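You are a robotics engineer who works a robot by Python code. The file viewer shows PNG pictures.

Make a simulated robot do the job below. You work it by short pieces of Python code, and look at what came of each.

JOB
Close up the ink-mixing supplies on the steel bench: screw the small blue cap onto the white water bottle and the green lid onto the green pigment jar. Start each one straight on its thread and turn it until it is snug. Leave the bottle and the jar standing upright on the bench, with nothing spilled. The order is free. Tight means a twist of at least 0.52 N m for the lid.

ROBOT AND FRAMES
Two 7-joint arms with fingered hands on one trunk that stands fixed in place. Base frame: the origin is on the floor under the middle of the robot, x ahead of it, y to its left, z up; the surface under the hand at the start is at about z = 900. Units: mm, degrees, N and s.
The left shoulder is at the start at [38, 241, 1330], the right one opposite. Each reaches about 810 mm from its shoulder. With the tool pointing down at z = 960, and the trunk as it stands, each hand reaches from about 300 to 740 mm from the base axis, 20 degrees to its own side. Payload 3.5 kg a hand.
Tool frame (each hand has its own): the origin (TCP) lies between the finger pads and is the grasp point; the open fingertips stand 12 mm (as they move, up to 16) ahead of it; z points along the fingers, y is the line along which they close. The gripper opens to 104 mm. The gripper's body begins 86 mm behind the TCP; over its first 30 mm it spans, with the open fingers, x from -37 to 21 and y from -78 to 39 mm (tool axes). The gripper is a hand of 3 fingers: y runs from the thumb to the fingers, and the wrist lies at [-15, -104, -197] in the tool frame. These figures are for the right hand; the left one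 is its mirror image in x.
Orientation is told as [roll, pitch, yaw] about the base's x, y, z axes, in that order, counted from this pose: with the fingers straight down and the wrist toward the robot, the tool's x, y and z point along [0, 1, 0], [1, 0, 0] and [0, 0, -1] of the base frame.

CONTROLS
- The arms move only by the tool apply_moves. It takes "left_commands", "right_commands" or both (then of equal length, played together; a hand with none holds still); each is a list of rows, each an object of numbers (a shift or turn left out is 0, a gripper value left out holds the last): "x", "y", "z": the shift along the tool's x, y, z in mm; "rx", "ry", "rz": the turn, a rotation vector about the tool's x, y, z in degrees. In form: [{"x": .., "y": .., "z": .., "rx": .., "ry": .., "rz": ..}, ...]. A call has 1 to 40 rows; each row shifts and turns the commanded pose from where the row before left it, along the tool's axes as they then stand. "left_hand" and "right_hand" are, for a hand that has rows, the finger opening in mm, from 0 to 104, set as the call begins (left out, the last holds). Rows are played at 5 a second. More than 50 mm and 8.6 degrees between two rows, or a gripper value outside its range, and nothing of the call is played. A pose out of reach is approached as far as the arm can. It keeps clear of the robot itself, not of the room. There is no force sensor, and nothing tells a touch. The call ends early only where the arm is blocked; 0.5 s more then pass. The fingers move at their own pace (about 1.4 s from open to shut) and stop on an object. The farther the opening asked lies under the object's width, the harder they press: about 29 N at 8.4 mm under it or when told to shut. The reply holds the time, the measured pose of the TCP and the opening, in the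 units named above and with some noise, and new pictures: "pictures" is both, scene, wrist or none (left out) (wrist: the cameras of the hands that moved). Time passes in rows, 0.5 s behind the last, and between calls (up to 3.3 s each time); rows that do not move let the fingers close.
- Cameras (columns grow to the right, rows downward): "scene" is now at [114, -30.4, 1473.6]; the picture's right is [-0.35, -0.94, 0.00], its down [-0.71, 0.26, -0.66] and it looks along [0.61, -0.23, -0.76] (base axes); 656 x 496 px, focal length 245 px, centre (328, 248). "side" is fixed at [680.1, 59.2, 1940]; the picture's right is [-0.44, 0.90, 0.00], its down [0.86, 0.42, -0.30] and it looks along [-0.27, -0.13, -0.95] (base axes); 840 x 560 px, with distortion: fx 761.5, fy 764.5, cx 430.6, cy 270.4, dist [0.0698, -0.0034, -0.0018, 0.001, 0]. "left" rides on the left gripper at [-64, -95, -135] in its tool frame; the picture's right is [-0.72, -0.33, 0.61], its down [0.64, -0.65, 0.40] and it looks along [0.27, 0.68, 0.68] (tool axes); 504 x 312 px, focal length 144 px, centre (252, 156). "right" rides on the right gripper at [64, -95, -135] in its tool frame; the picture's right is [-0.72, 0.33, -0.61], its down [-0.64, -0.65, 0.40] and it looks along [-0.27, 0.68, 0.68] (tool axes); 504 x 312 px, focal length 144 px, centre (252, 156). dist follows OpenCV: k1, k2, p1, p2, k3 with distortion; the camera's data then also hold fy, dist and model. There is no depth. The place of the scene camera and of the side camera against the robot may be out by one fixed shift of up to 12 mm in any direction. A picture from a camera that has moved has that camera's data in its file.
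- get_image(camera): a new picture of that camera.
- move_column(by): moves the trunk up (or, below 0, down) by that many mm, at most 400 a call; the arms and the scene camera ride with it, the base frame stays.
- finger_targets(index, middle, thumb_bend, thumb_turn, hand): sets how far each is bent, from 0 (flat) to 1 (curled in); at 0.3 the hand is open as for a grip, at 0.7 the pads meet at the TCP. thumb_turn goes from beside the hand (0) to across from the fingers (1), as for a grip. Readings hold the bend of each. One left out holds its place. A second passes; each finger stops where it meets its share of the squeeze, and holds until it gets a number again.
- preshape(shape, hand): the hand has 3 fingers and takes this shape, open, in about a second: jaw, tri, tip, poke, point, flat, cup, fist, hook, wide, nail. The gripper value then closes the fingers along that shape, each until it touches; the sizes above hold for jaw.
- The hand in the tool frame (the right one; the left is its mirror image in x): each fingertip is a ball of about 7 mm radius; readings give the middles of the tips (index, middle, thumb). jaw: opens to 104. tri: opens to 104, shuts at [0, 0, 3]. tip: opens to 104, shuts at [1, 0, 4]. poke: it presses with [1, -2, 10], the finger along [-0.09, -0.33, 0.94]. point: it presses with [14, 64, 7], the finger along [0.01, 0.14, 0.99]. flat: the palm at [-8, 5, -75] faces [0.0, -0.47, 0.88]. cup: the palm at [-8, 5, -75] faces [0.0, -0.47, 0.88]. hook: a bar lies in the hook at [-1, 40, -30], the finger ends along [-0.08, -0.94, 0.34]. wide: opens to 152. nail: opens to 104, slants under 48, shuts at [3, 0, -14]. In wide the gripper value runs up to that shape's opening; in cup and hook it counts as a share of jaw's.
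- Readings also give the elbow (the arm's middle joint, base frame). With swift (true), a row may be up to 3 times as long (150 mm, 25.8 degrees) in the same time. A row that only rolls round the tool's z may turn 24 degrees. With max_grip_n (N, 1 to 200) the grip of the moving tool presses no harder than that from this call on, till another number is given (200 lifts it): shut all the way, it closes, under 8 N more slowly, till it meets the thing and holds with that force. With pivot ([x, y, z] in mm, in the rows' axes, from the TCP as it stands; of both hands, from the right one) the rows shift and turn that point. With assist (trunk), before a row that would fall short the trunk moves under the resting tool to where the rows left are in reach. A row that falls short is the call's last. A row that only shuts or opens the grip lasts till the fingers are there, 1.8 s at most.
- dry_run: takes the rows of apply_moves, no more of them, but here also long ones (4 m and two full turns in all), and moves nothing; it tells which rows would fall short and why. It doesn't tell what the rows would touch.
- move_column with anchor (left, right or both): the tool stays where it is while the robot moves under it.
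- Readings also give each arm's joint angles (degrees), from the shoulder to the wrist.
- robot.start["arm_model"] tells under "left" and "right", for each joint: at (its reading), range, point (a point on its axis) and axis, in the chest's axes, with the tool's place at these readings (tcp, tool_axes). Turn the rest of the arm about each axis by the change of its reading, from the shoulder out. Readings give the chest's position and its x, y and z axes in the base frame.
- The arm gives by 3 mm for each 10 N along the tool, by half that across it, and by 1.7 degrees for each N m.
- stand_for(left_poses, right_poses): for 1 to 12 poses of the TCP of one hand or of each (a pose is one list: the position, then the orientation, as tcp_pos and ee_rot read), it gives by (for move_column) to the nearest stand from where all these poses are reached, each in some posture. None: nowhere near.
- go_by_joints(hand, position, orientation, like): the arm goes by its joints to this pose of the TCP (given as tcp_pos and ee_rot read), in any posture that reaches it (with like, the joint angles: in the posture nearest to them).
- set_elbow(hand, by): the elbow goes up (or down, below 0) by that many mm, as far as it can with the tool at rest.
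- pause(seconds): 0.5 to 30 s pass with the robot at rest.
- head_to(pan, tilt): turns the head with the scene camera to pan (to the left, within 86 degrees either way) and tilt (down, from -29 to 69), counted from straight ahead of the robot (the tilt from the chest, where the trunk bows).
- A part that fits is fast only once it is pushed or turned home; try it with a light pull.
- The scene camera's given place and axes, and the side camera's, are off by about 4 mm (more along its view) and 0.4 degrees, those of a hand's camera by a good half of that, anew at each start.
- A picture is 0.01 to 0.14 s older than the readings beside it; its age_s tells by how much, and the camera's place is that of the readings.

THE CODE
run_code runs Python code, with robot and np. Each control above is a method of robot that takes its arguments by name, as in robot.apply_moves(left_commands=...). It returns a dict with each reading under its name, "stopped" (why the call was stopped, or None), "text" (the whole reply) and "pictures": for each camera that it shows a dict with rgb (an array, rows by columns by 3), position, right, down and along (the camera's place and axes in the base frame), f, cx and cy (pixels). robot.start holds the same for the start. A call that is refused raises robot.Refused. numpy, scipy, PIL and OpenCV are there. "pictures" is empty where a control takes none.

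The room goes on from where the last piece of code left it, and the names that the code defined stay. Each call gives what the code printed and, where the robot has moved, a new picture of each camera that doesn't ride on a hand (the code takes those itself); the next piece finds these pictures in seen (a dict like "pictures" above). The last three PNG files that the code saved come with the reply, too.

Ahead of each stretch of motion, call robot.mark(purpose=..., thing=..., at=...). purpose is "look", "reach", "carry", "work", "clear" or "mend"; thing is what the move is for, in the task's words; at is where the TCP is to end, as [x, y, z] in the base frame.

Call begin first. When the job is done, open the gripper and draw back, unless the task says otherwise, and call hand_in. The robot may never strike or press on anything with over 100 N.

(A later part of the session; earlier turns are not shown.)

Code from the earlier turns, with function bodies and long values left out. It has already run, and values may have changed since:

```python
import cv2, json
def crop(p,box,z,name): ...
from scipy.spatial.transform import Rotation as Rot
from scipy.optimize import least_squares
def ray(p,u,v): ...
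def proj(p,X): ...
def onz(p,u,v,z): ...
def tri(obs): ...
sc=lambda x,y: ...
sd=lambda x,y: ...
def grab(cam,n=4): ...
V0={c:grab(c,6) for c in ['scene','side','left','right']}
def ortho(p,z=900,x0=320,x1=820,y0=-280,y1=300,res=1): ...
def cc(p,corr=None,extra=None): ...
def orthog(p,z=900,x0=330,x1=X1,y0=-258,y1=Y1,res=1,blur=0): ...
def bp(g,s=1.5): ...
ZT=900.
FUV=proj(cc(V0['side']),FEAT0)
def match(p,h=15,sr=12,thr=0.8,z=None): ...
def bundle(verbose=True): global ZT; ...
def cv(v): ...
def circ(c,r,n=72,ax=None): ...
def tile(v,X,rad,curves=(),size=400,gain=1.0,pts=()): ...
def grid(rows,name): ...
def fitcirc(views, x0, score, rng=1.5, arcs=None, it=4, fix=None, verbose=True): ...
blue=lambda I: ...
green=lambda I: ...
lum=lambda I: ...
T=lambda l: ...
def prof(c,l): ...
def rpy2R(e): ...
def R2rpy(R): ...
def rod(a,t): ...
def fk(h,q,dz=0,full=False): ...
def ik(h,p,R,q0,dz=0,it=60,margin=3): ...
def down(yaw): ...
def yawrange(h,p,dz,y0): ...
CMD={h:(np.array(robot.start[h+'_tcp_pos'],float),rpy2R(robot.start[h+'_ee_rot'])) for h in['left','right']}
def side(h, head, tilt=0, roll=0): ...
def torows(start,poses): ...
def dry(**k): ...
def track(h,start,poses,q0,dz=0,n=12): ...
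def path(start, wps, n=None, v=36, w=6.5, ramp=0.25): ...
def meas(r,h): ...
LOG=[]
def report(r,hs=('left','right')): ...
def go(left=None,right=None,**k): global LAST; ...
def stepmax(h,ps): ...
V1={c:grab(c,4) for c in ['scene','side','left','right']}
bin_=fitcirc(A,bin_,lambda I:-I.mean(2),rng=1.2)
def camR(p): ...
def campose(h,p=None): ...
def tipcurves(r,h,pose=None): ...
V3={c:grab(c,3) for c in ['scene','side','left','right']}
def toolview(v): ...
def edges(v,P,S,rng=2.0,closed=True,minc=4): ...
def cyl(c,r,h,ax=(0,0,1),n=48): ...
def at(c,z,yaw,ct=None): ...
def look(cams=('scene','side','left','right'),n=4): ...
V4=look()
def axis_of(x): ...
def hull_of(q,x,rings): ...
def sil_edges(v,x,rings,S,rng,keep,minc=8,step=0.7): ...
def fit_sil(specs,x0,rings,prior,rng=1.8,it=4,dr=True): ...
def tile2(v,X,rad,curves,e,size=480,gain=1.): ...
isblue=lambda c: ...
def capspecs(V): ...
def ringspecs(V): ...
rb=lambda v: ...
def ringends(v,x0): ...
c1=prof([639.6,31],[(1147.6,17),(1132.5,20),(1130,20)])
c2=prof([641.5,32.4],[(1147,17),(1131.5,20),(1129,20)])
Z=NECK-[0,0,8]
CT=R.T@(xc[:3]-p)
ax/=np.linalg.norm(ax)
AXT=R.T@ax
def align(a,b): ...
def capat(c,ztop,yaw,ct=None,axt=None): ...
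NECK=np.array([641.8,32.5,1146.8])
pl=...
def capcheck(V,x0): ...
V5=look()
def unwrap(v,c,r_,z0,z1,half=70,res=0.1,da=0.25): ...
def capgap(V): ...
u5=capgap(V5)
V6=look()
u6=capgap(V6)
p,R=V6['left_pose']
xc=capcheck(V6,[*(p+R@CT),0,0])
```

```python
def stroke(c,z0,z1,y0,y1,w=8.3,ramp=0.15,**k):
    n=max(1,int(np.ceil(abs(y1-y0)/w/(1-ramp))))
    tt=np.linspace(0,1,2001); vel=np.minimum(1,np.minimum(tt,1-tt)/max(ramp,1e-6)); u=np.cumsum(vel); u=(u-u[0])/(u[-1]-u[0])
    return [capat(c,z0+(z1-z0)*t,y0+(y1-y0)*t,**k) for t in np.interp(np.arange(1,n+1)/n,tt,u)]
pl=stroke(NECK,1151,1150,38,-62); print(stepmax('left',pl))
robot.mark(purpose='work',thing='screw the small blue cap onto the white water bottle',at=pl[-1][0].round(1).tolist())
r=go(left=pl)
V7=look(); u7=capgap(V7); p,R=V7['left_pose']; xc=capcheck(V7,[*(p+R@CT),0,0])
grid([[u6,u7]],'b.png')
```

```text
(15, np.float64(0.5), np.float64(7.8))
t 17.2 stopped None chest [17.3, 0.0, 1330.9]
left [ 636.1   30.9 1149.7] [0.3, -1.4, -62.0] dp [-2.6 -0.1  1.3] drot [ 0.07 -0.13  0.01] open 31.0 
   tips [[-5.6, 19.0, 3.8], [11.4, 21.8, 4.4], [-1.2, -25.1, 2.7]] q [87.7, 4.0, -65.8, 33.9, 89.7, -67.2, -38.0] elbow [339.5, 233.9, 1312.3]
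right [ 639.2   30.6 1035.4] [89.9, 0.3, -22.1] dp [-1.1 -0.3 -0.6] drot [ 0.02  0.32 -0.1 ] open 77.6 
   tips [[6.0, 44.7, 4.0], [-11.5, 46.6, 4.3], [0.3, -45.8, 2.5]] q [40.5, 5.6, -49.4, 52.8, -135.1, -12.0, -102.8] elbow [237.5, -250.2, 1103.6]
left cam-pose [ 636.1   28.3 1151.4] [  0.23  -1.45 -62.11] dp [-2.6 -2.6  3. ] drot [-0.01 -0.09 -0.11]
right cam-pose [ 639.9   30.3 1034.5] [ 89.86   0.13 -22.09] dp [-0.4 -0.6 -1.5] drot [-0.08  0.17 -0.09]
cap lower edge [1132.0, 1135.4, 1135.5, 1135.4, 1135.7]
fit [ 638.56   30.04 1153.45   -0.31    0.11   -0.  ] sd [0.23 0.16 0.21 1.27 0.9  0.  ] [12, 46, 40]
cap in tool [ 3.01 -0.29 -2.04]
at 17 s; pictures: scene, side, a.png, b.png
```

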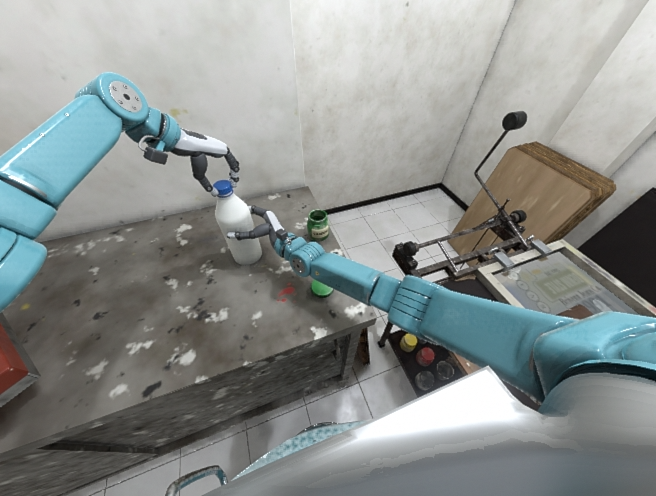

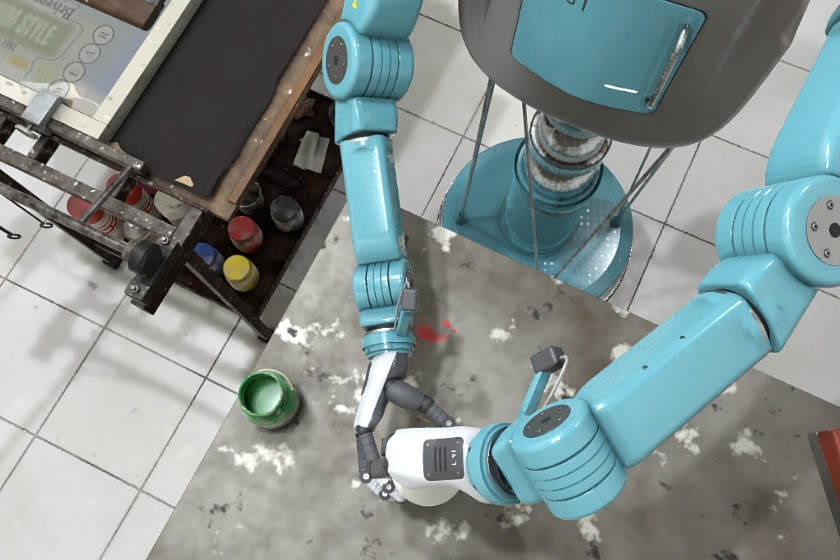

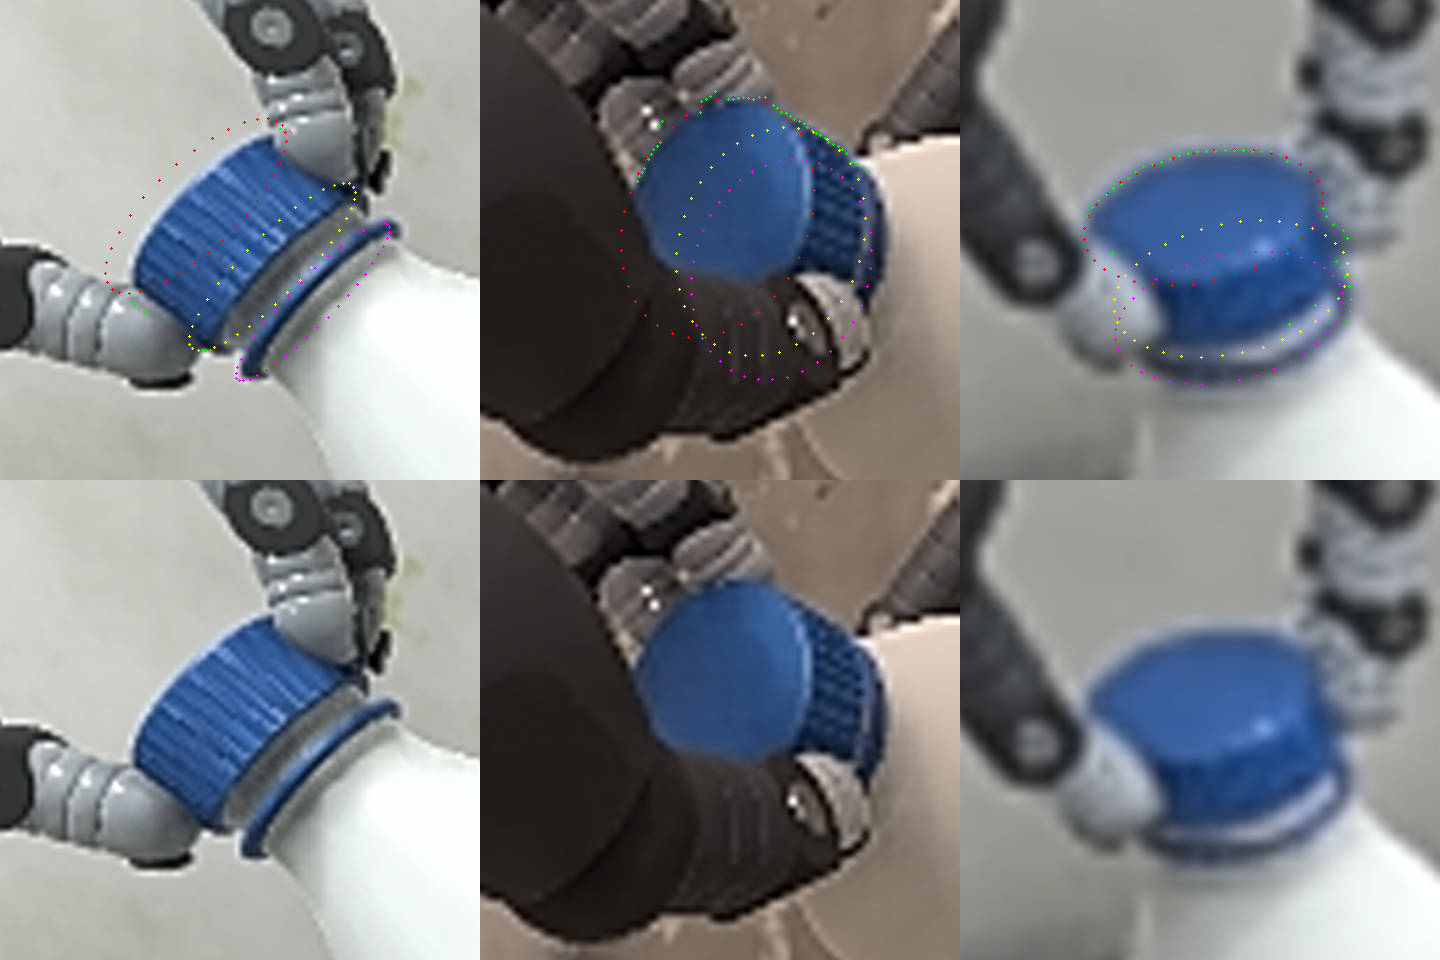

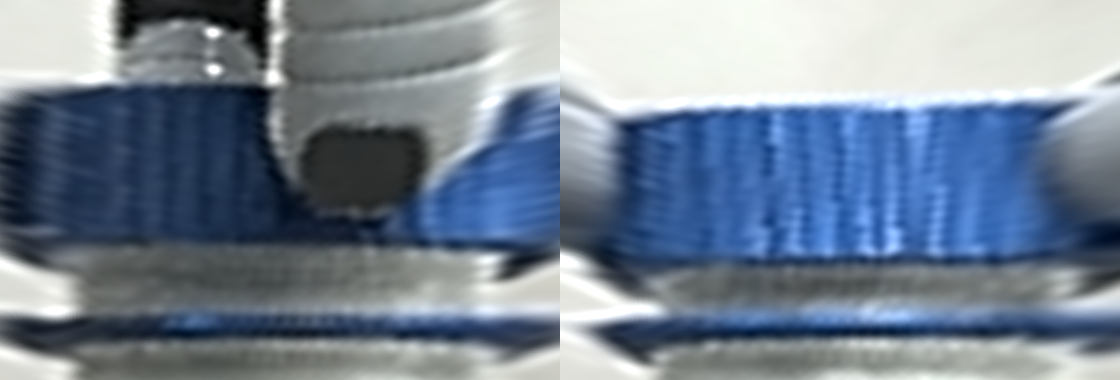

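```python
CT=np.array([3.0,0.0,-1.6]); AXT=np.array([0,0,-1.])
def regrip(c,z,y0,y1,opening,grip):
    go(left=[CMD['left']]+stroke(c,z,z,y0,y1,w=8.3,ramp=0.12),left_hand=opening)
    return go(left=[CMD['left']],left_hand=0,max_grip_n=grip)
robot.mark(purpose='work',thing='screw the small blue cap onto the white water bottle (second stroke)',at=capat(NECK,1149,-62)[0].round(1).tolist())
r=regrip(NECK,1150.3,-62,38,52,20)
V8=look(('left','right')); u8=capgap(V8)
r=go(left=stroke(NECK,1150.3,1149,38,-62))
V9=look(); u9=capgap(V9)
grid([[u7,u8,u9]],'b.png')
grid([[tile(V[c],NECK,40,[],480) for c in['right','left']] for V in(V8,V9)],'a.png')
```

```text
t 21.8 stopped None chest [18.4, -0.4, 1330.3]
left [ 642.8   28.2 1149.6] [0.0, 0.1, 38.1] dp [-0.8 -1.9  0.9] drot [-0.06  0.08  0.1 ] open 52.1 
   tips [[-5.5, 32.6, 4.2], [10.8, 33.1, 3.5], [-0.8, -33.7, 2.5]] q [93.1, -15.2, -84.2, 25.3, 48.9, -85.3, 79.1] elbow [321.1, 133.1, 1335.9]
right [ 638.9   30.4 1035.3] [89.9, 0.3, -22.1] dp [-1.4 -0.5 -0.7] drot [ 0.02  0.32 -0.1 ] open 77.8 
   tips [[6.0, 44.7, 4.0], [-11.5, 46.6, 4.3], [0.3, -45.8, 2.5]] q [40.5, 5.5, -49.4, 52.4, -136.3, -12.3, -101.7] elbow [236.1, -247.6, 1104.3]
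t 23.1 stopped None chest [18.6, -0.4, 1330.3]
left [ 643.3   28.4 1149.2] [0.0, 0.0, 38.0] dp [-0.3 -1.7  0.5] drot [0. 0. 0.] open 31.6 
   tips [[-5.7, 20.2, 4.4], [10.9, 23.3, 4.2], [-0.8, -23.7, 3.0]] q [93.1, -15.1, -84.3, 25.3, 48.8, -85.2, 79.1] elbow [321.1, 133.1, 1335.9]
right [ 638.9   30.5 1035.3] [89.9, 0.2, -22.1] dp [-1.4 -0.4 -0.7] drot [-0.02  0.22 -0.1 ] open 77.8 
   tips [[6.0, 44.7, 4.0], [-11.3, 45.7, 5.1], [0.3, -45.8, 2.5]] q [40.4, 5.5, -49.4, 52.5, -136.3, -12.2, -101.7] elbow [236.1, -247.6, 1104.3]
left cam-pose [ 644.1   28.  1149.2] [-0.01 -0.03 38.01] dp [ 0.5 -2.1  0.5] drot [ 0.01 -0.03  0.01]
right cam-pose [ 639.7   30.1 1034.3] [ 89.87   0.1  -21.99] dp [-0.6 -0.8 -1.7] drot [-0.08  0.14  0.01]
cap lower edge [1135.2, 1136.0, 1136.0, 1135.6, 1135.3]
t 26.5 stopped None chest [19.0, 0.7, 1328.4]
left [ 639.    28.3 1148.2] [0.0, -0.2, -61.9] dp [-0.2 -2.8  0.8] drot [-0.18 -0.09  0.1 ] open 27.1 
   tips [[-7.4, 18.0, 3.7], [11.1, 22.3, 3.4], [-0.8, -23.7, 3.0]] q [89.0, 1.7, -66.8, 29.3, 90.7, -67.9, -39.6] elbow [339.5, 224.4, 1317.8]
right [ 639.5   30.5 1035. ] [89.9, 0.2, -22.1] dp [-0.8 -0.4 -1. ] drot [-0.02  0.22 -0.1 ] open 76.0 
   tips [[5.6, 46.4, 3.4], [-11.0, 45.8, 3.4], [0.9, -45.4, 2.5]] q [40.3, 5.5, -48.5, 53.1, -136.2, -11.5, -102.3] elbow [239.3, -246.6, 1100.9]
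left cam-pose [ 637.6   25.6 1147.9] [ -0.03  -0.35 -62.1 ] dp [-1.5 -5.5  0.5] drot [-0.32 -0.14 -0.1 ]
right cam-pose [ 639.5   27.9 1034.4] [ 90.01   0.25 -22.2 ] dp [-0.7 -3.  -1.6] drot [ 0.1   0.23 -0.2 ]
cap lower edge [1134.4, 1134.3, 1134.8, 1131.9, 1135.9]
at 26 s; pictures: scene, side, b.png, a.png
```

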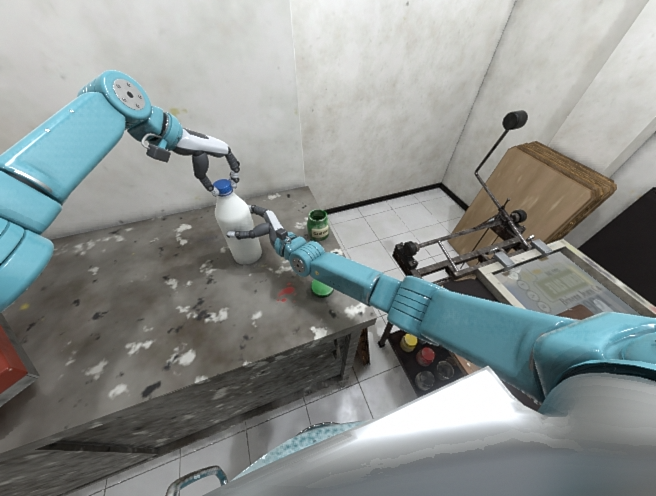

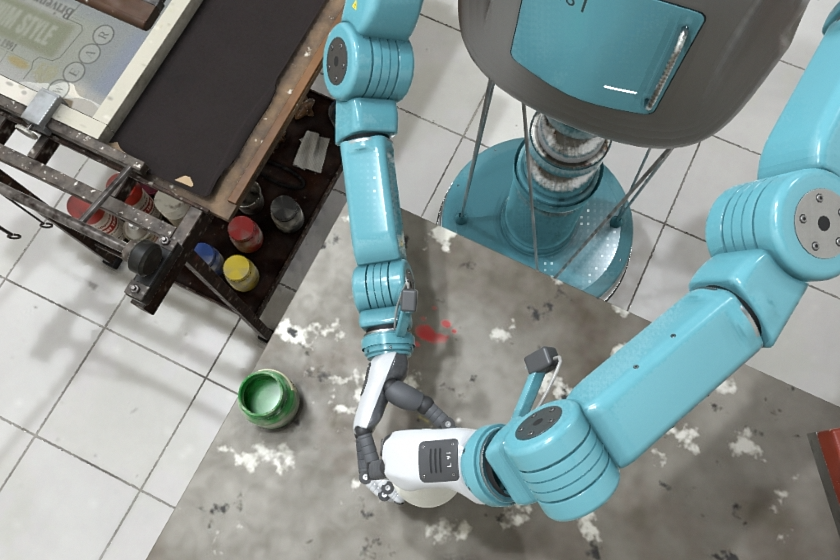

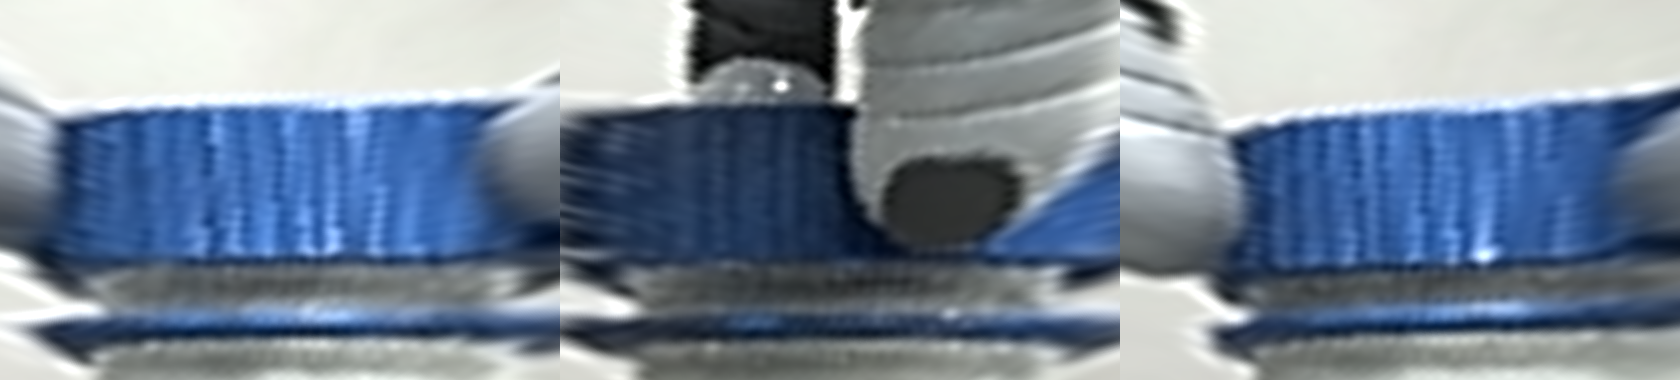

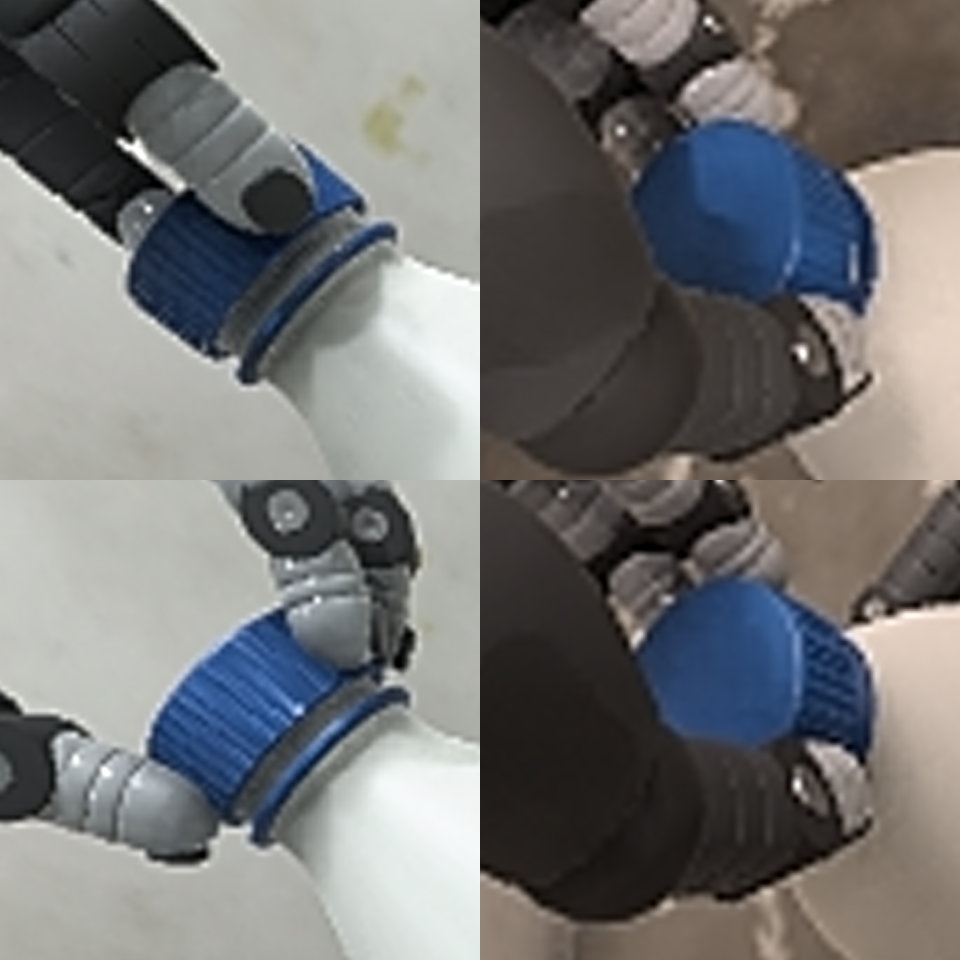

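```python
for n,V in(('0',V0),('3',V3),('4',V4),('6',V6),('7',V7),('9',V9)):
    print(n,V['scene']['position'],V['scene']['along'],V['scene']['right'],V['left']['spread'].round(2))
for l in LOG: print(l['t'],l['chest position'],l['chest axes'])
Vn=look(n=2)
for V in(V3,V7,V9,Vn):
    e=[]
    for c in('scene','right','left'):
        m=match(V[c],thr=0.8)
        if len(m)<3: e.append(None); continue
        qs=cc(V0['side']); F=np.array([onz(qs,*FUV[int(i)],ZT) for i in m[:,0]]); G=np.array([onz(cc(V[c]),u,v,ZT) for u,v in m[:,1:]])
        e.append((c,len(m),np.median(G-F,0).round(1)[:2]))
    print(e)
cur=prof(bin_,[(1072,41.5),(ZT+8,41)])+prof(NECK,[(1130.6,19.7)])
grid([[tile(V['scene'],[640,31,1030],150,cur,480) for V in(V3,V7,V9)],[tile(V['side'],[640,31,1030],80,cur,480) for V in(V3,V7,V9)]],'a.png')
```

```text
0 [ 114.   -30.4 1473.6] [ 0.6134 -0.2296 -0.7556] [-0.3505 -0.9366  0.    ] [0. 0. 0.]
3 [ 113.7  -30.3 1474.7] [ 0.6134 -0.2296 -0.7556] [-0.3505 -0.9366  0.0001] [0. 0. 0.]
4 [ 114.1  -30.1 1472.6] [ 0.6135 -0.2298 -0.7555] [-0.3505 -0.9365  0.0002] [0. 0. 0.]
6 [ 114.   -30.4 1472.6] [ 0.6135 -0.2296 -0.7556] [-0.3505 -0.9366 -0.0001] [0. 0. 0.]
7 [ 113.6  -30.3 1473.2] [ 0.6137 -0.2296 -0.7554] [-0.3505 -0.9366 -0.0001] [0. 0. 0.]
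9 [ 114.5  -30.2 1471.7] [ 0.6134 -0.2296 -0.7557] [-0.3505 -0.9366  0.0001] [0. 0. 0.]
4.0 [18.0, 0.5, 1331.9] [[0.9988, 0.0, -0.0491], [0.0, 1.0, -0.0001], [0.0491, 0.0001, 0.9988]]
5.9 [17.9, 0.4, 1332.4] [[0.9988, 0.0, -0.0489], [0.0, 1.0, 0.0], [0.0489, 0.0, 0.9988]]
7.7 [17.9, 0.5, 1332.4] [[0.9988, 0.0, -0.0489], [0.0, 1.0, 0.0], [0.0489, 0.0001, 0.9988]]
11.6 [17.7, 0.3, 1330.4] [[0.9988, -0.0001, -0.0498], [0.0, 1.0, -0.0002], [0.0498, 0.0002, 0.9988]]
13.0 [17.7, 0.0, 1330.4] [[0.9988, 0.0, -0.0498], [0.0, 1.0, 0.0], [0.0498, 0.0, 0.9988]]
13.6 [17.6, 0.0, 1330.4] [[0.9988, 0.0, -0.0497], [0.0, 1.0, 0.0], [0.0497, 0.0, 0.9988]]
17.2 [17.3, 0.0, 1330.9] [[0.9988, 0.0, -0.0493], [0.0, 1.0, 0.0], [0.0493, 0.0, 0.9988]]
21.8 [18.4, -0.4, 1330.3] [[0.9988, 0.0, -0.0489], [0.0, 1.0, 0.0001], [0.0489, -0.0001, 0.9988]]
23.1 [18.6, -0.4, 1330.3] [[0.9988, 0.0, -0.0491], [0.0, 1.0, 0.0001], [0.0491, -0.0001, 0.9988]]
26.5 [19.0, 0.7, 1328.4] [[0.9987, 0.0, -0.0504], [0.0, 1.0, -0.0001], [0.0504, 0.0001, 0.9987]]
left cam-pose [ 637.6   25.6 1147.9] [ -0.03  -0.35 -62.1 ] dp [-1.5 -5.5  0.5] drot [-0.32 -0.14 -0.1 ]
right cam-pose [ 639.5   27.9 1034.4] [ 90.01   0.25 -22.2 ] dp [-0.7 -3.  -1.6] drot [ 0.1   0.23 -0.2 ]
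[('scene', 33, array([ 0., -0.])), ('right', 13, array([0.2, 0.7])), ('left', 32, array([-0.1, -1.2]))]
[('scene', 47, array([0.1, 0. ])), ('right', 12, array([-0.6,  0.8])), ('left', 27, array([-3. , -0.9]))]
[('scene', 48, array([0. , 0.2])), ('right', 12, array([-2.8, -0.8])), ('left', 25, array([-3.7, -1.4]))]
[('scene', 48, array([0. , 0.2])), ('right', 11, array([-2.7, -1. ])), ('left', 25, array([-3.8, -1.4]))]
at 26 s; pictures: a.png
```

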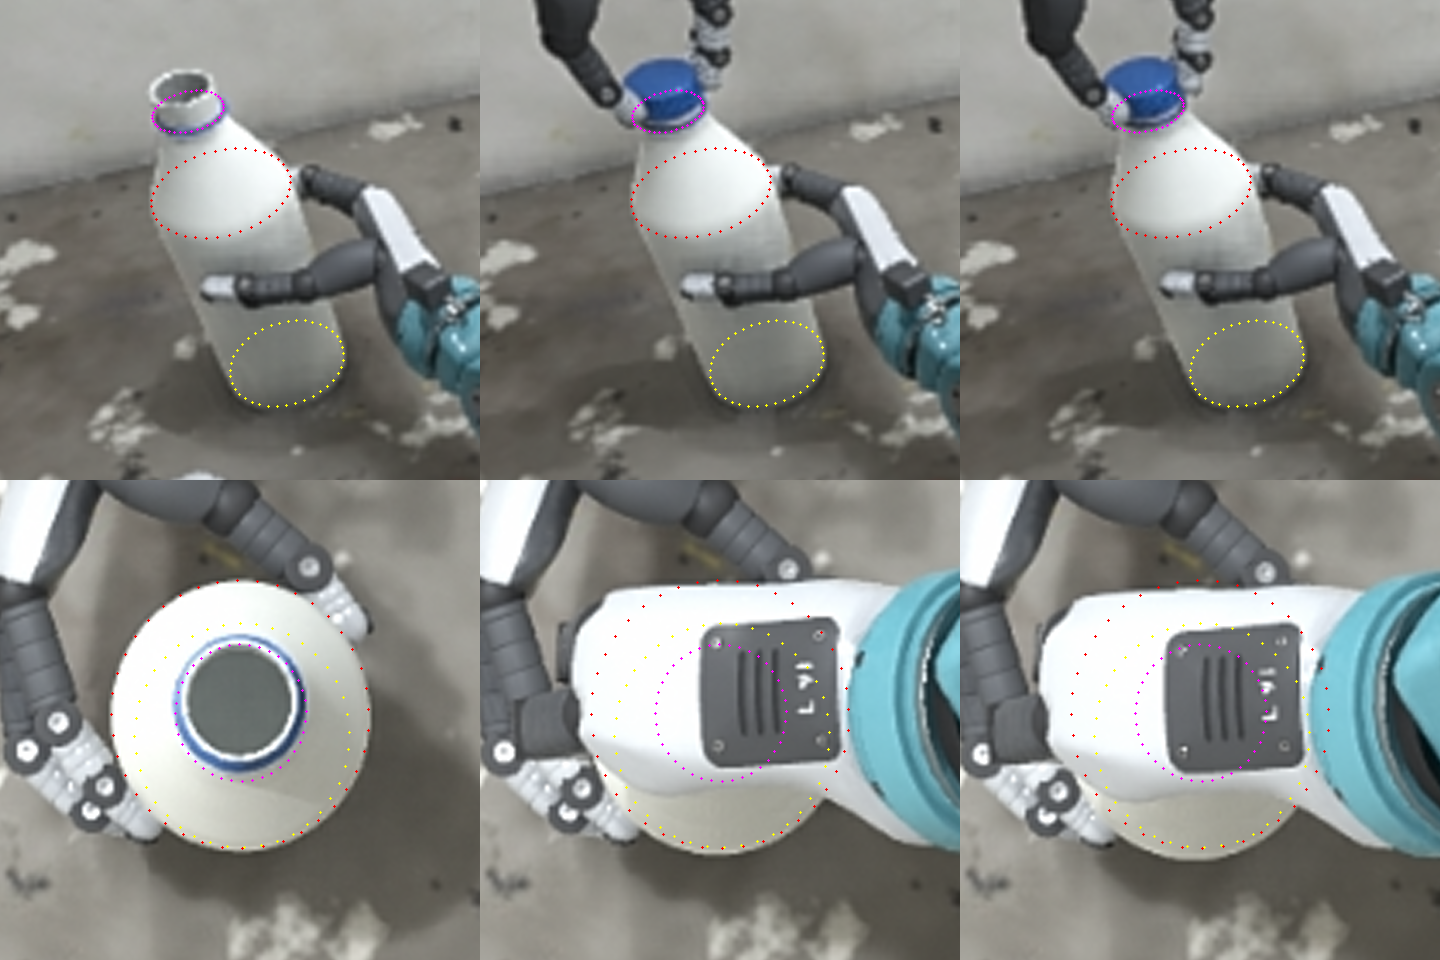

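```python
robot.mark(purpose='work',thing='screw the small blue cap onto the white water bottle (third stroke)',at=capat(NECK,1148.8,-62)[0].round(1).tolist())
NK=NECK+[0.3,1.0,0]
r=regrip(NK,1149.8,-62,38,52,20)
V10=look(('left','right')); u10=capgap(V10)
r=go(left=stroke(NK,1149.8,1148.7,38,-62))
V11=look(); u11=capgap(V11)
grid([[u9,u10,u11]],'b.png')
grid([[tile(V[c],NECK,40,[],480) for c in['right','left']] for V in(V10,V11)],'a.png')
```

```text
t 30.9 stopped None chest [19.7, 1.5, 1332.0]
left [ 642.6   28.6 1149. ] [-0.2, 0.2, 37.9] dp [-1.3 -2.5  0.8] drot [-0.28  0.03 -0.1 ] open 51.8 
   tips [[-5.9, 32.5, 4.1], [11.1, 33.1, 3.9], [0.3, -34.4, 2.9]] q [93.5, -14.7, -85.8, 25.9, 50.7, -85.0, 79.4] elbow [317.6, 135.4, 1338.1]
right [ 638.2   31.1 1035.3] [89.9, 0.3, -22.0] dp [-2.1  0.2 -0.7] drot [0.02 0.32 0.  ] open 74.9 
   tips [[5.4, 45.1, 3.6], [-11.0, 45.8, 3.4], [0.0, -45.6, 3.7]] q [40.6, 5.6, -49.7, 52.3, -135.8, -12.4, -101.9] elbow [238.2, -245.7, 1102.5]
t 32.3 stopped None chest [19.8, 1.4, 1332.0]
left [ 643.2   28.6 1148.2] [0.0, 0.2, 37.8] dp [-0.7 -2.5  0. ] drot [-0.12  0.16 -0.2 ] open 30.7 
   tips [[-6.4, 20.0, 3.9], [10.5, 23.8, 3.9], [0.1, -25.1, 3.4]] q [93.5, -14.6, -85.9, 26.1, 50.6, -85.0, 79.3] elbow [321.2, 134.9, 1335.8]
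right [ 638.2   31.1 1035.3] [89.9, 0.3, -22.0] dp [-2.1  0.2 -0.7] drot [0.02 0.32 0.  ] open 74.9 
   tips [[5.4, 45.1, 3.6], [-11.0, 45.8, 3.4], [0.0, -45.6, 3.7]] q [40.6, 5.6, -49.7, 52.4, -135.8, -12.4, -101.9] elbow [238.2, -245.7, 1102.5]
left cam-pose [ 642.7   28.9 1148.7] [ 0.04  0.14 37.72] dp [-1.3 -2.2  0.5] drot [-0.05  0.14 -0.28]
right cam-pose [ 638.8   28.4 1033.9] [ 89.87   0.12 -21.98] dp [-1.4 -2.5 -2.1] drot [-0.08  0.17  0.02]
cap lower edge [1131.5, 1134.5, 1134.6, 1134.9, 1134.4]
t 35.8 stopped None chest [19.9, 1.5, 1331.7]
left [ 638.3   28.5 1147.5] [-0.3, -0.2, -61.8] dp [-1.2 -3.6  0.4] drot [-0.32  0.17  0.2 ] open 27.0 
   tips [[-6.5, 12.6, 2.8], [10.8, 22.4, 4.3], [-1.3, -21.8, 1.7]] q [88.8, 1.4, -66.8, 28.6, 90.9, -67.9, -39.9] elbow [340.4, 221.5, 1320.6]
right [ 640.    31.9 1035.1] [90.0, 0.3, -22.4] dp [-0.3  1.  -0.9] drot [ 0.11  0.28 -0.4 ] open 76.0 
   tips [[5.2, 45.7, 4.2], [-10.6, 47.2, 3.8], [1.2, -44.4, 3.3]] q [40.6, 5.0, -49.0, 51.8, -135.9, -12.4, -102.3] elbow [237.5, -245.3, 1106.5]
left cam-pose [ 638.2   26.5 1148.5] [ -0.25  -0.28 -61.98] dp [-1.2 -5.6  1.4] drot [-0.37  0.08  0.02]
right cam-pose [ 642.    30.  1034.1] [ 89.97   0.25 -22.52] dp [ 1.7 -0.9 -1.9] drot [ 0.06  0.25 -0.52]
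cap lower edge [1133.8, 1132.3, 1132.8, 1132.9, 1133.7]
at 36 s; pictures: scene, side, b.png, a.png
```

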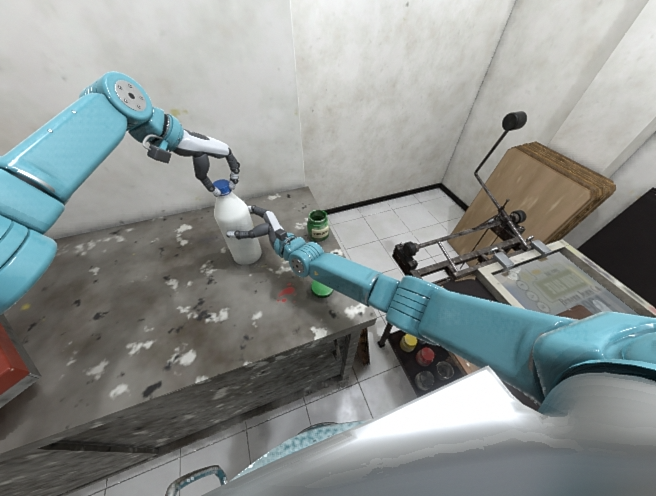

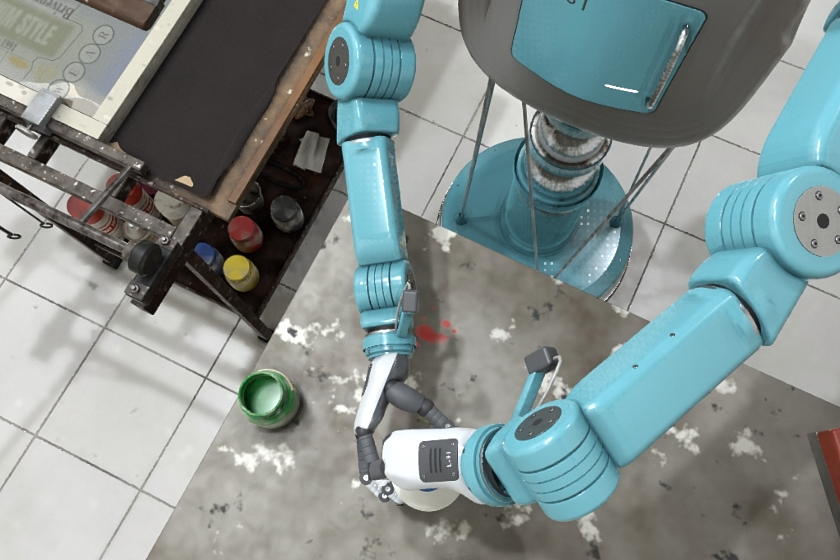

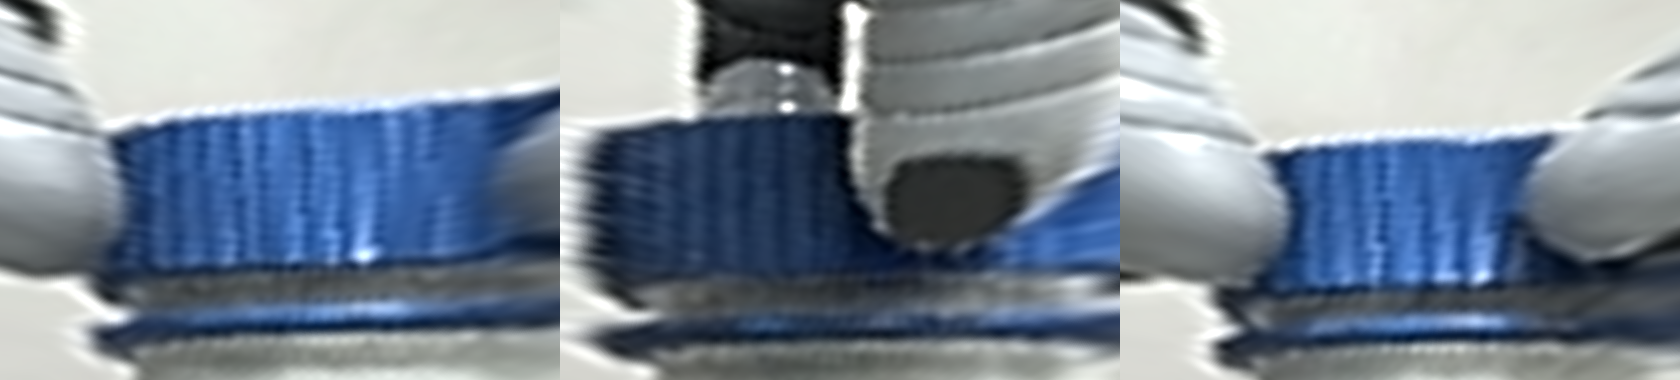

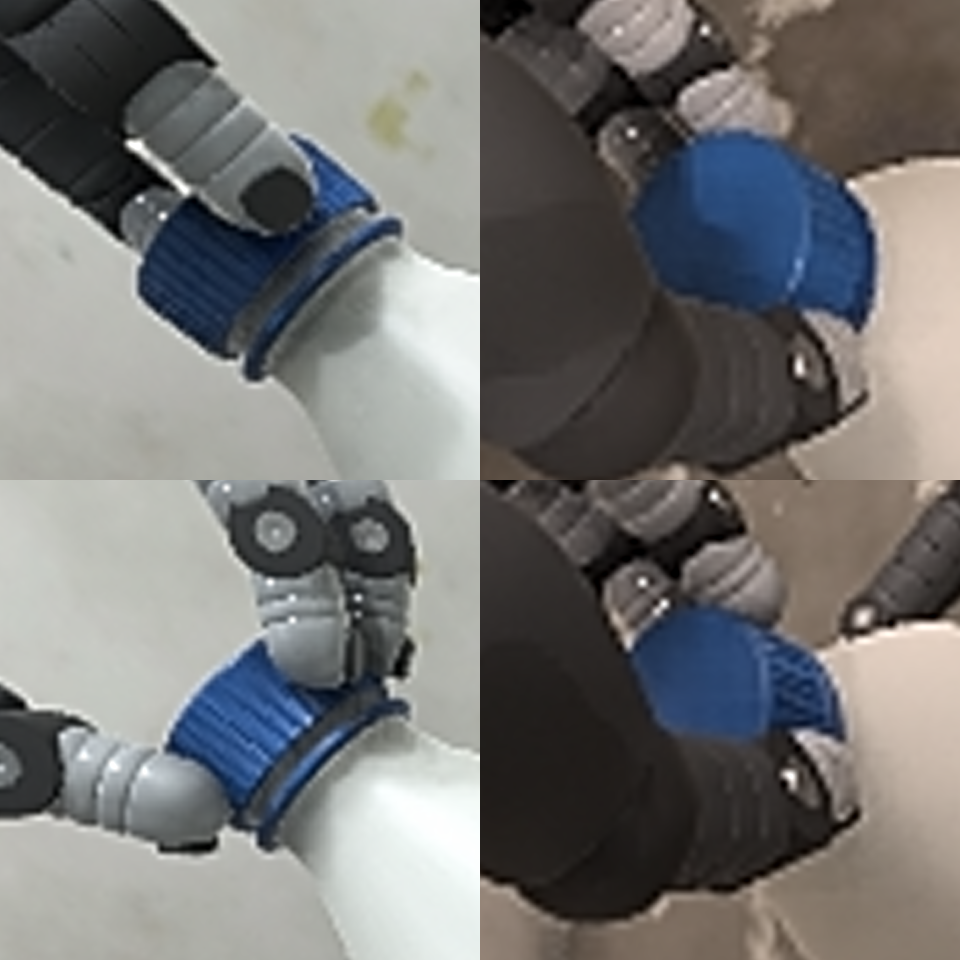

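```python
def capintool(V,x0,rng=3.5):
    v=toolview(V['left']); I=v['img']; S=(I[...,2]-I[...,0]); S=np.clip(S,-10,30)
    spec=[(v,S,lambda i,o,e:isblue(i)&~isblue(o),1)]
    x,ob=fit_sil(spec,[*x0,0,0],[(0,19.6),(0.7,20.1),(15,20.1)],[5,5,0.3,.1,.1],rng=rng,dr=False,it=6)
    return x,tile2(v,[3,0,3],40,cyl(x[:3],20,15),ob[0][1],350,1.3)
ims=[]
for V,x0 in((V4,[3.5,0,-1.6]),(V7,[3.5,0,-1.6]),(V8,[3.5,0,-1.8]),(V9,[5,0,-2]),(V10,[3.5,0,-1.6]),(V11,[8,0,-1.5])):
    x,im=capintool(V,x0); ims.append(im)
grid([ims[:3],ims[3:]],'a.png')
def truepose(V,h):
    # refine the hand camera's pose on the bench texture
    v=V[h]; v.pop('e',None); m=match(v,thr=0.78)
    if len(m)<4: return None
    qs=cc(V0['side']); F=np.array([onz(qs,*FUV[int(i)],ZT) for i in m[:,0]])
    def res(e):
        d=(proj(cc(v,None,e),F)-m[:,1:]).ravel()/0.2
        return np.concatenate([np.sign(d)*np.sqrt(2*(np.sqrt(1+d*d)-1)),e/np.array([2,2,2,.15,.15,.15])])
    s=least_squares(res,np.zeros(6)); v['e']=s.x
    p,R=campose(h,cc(v,np.zeros(6),s.x)); return p.round(1),R2rpy(R).round(2),len(m)
for n,V in((4,V4),(6,V6),(7,V7),(8,V8),(9,V9),(10,V10),(11,V11)):
    print(n,'L',truepose(V,'left'),'R',truepose(V,'right'))
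```

```text
fit [ 2.99  0.08 -1.59 -0.01  0.01 -0.  ] sd [0.11 0.23 0.27 0.1  0.1  0.  ] [94]
fit [ 2.7   0.4  -1.68  0.    0.01  0.  ] sd [0.17 0.29 0.3  0.1  0.1  0.  ] [93]
fit [ 4.5   1.82 -1.91 -0.    0.01  0.  ] sd [0.17 0.29 0.3  0.1  0.1  0.  ] [85]
fit [ 4.2   0.76 -2.17  0.01  0.01  0.  ] sd [0.17 0.28 0.3  0.1  0.1  0.  ] [85]
fit [ 3.33  0.47 -1.72 -0.    0.01  0.  ] sd [0.16 0.29 0.29 0.1  0.1  0.  ] [89]
fit [10.67  0.21 -1.62 -0.    0.01  0.  ] sd [0.2  0.29 0.3  0.1  0.1  0.  ] [64]
4 L (array([ 639.5,   29.8, 1172.4]), array([-0.13, -0.01, 38.24]), 35) R (array([ 639. ,   30.1, 1035.3]), array([ 89.9 ,  -0.02, -22.06]), 13)
6 L (array([ 642.2,   29.2, 1152. ]), array([ 0.14, -1.33, 37.92]), 32) R (array([ 639. ,   29.9, 1035.3]), array([ 89.91,  -0.01, -22.05]), 13)
7 L (array([ 639.3,   28.4, 1149.7]), array([  0.27,  -1.42, -62.11]), 27) R (array([ 639.4,   30.2, 1035.5]), array([ 89.89,   0.08, -22.17]), 12)
8 L (array([ 642.7,   28.3, 1148. ]), array([-0.04,  0.12, 38.04]), 35) R (array([ 638.9,   29.8, 1035.4]), array([ 89.9 ,   0.04, -22.05]), 13)
9 L (array([ 640.7,   27.3, 1147.4]), array([ -0.07,  -0.31, -61.42]), 25) R (array([ 640.3,   29.5, 1035.5]), array([ 90.  ,   0.14, -22.19]), 12)
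10 L (array([ 642.7,   28.9, 1148. ]), array([-0.03,  0.24, 37.8 ]), 35) R (array([ 638.9,   29.7, 1035.3]), array([ 89.93,   0.06, -22.05]), 14)
11 L (array([ 640.3,   27.8, 1147.2]), array([ -0.24,  -0.14, -61.59]), 26) R (array([ 641. ,   30.9, 1035.5]), array([ 90.  ,   0.24, -22.52]), 12)
at 36 s; pictures: a.png
```

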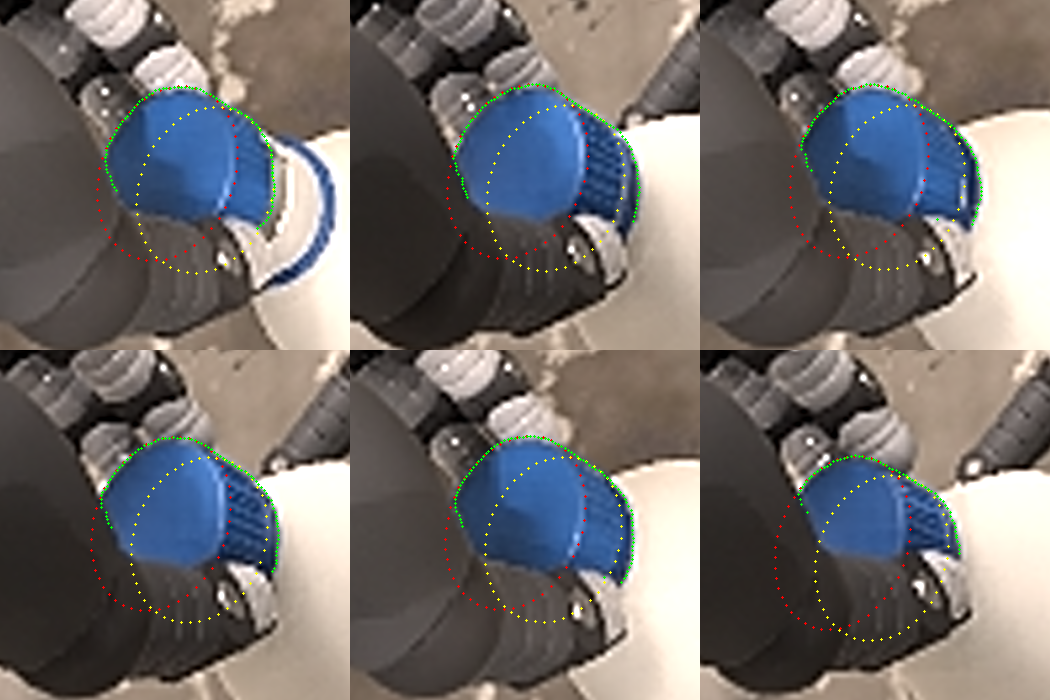

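```python
def off(y): t=(38-y)/100; return np.array([1.2-2.4*t,2.2+1.7*t,0])
CT=np.array([1.2,0,-1.6]); NT=np.array([640.3,31.0,0])
def cstroke(c,z0,z1,y0,y1,**k):
    ps=stroke(c,z0,z1,y0,y1,**k); return [(p+off(R2rpy(R)[2]),R) for p,R in ps]
robot.mark(purpose='work',thing='screw the small blue cap onto the white water bottle (last stroke)',at=capat(NT,1148,0)[0].round(1).tolist())
pl=cstroke(NT,1148.7,1148.7,-62,25,ramp=0.12)
r=go(left=[CMD['left']]+pl,left_hand=54)
V12=look(); print(truepose(V12,'left'),truepose(V12,'right')); u12=capgap(V12)
x,im=capintool(V12,[1.2,0,-1.6])
cur=prof(bin_,[(1072,41.5),(ZT+8,41)])+prof([640,31],[(1130.6,19.7)])
grid([[im,tile(V12['right'],NECK,40,cur,350),tile(V12['scene'],[640,31,1030],150,cur,350),tile(V12['right'],[640,31,1030],150,cur,350)]],'a.png')
grid([[u11,u12]],'b.png')
```

```text
t 39.8 stopped None chest [19.9, 1.4, 1331.7]
left [ 640.8   28.5 1148. ] [0.0, 0.1, 25.1] dp [-0.9 -3.8  0.9] drot [-0.04  0.09  0.1 ] open 54.1 
   tips [[-5.8, 34.1, 4.2], [10.7, 33.9, 3.4], [0.0, -34.7, 2.6]] q [92.5, -4.1, -85.3, 45.4, 50.7, -83.3, 75.7] elbow [336.7, 190.5, 1331.2]
right [ 637.7   30.7 1034.8] [90.1, -0.2, -22.0] dp [-2.6 -0.2 -1.2] drot [ 0.02 -0.22  0.  ] open 74.5 
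   tips [[6.2, 43.5, 3.9], [-10.1, 45.5, 3.6], [0.0, -46.4, 2.8]] q [40.6, 5.6, -49.9, 52.2, -136.0, -12.8, -101.7] elbow [239.4, -245.6, 1104.6]
left cam-pose [ 639.8   29.4 1147.1] [ 0.09 -0.07 25.14] dp [-1.9 -3.   0. ] drot [ 0.11 -0.03  0.14]
right cam-pose [ 638.3   28.  1033.4] [ 90.01  -0.22 -22.07] dp [-2.  -2.9 -2.6] drot [-0.07 -0.2  -0.07]
(array([ 639.7,   29.3, 1146.8]), array([ 0.06,  0.  , 24.93]), 29) (array([ 638.6,   29.8, 1035.2]), array([ 90.04,  -0.3 , -22.04]), 12)
cap lower edge [1135.0, 1134.8, 1141.9, 1134.4, 1133.3]
fit [ 1.87  0.44 -1.65  0.01  0.02 -0.  ] sd [0.11 0.19 0.29 0.1  0.1  0.  ] [137]
at 40 s; pictures: scene, side, a.png, b.png
```

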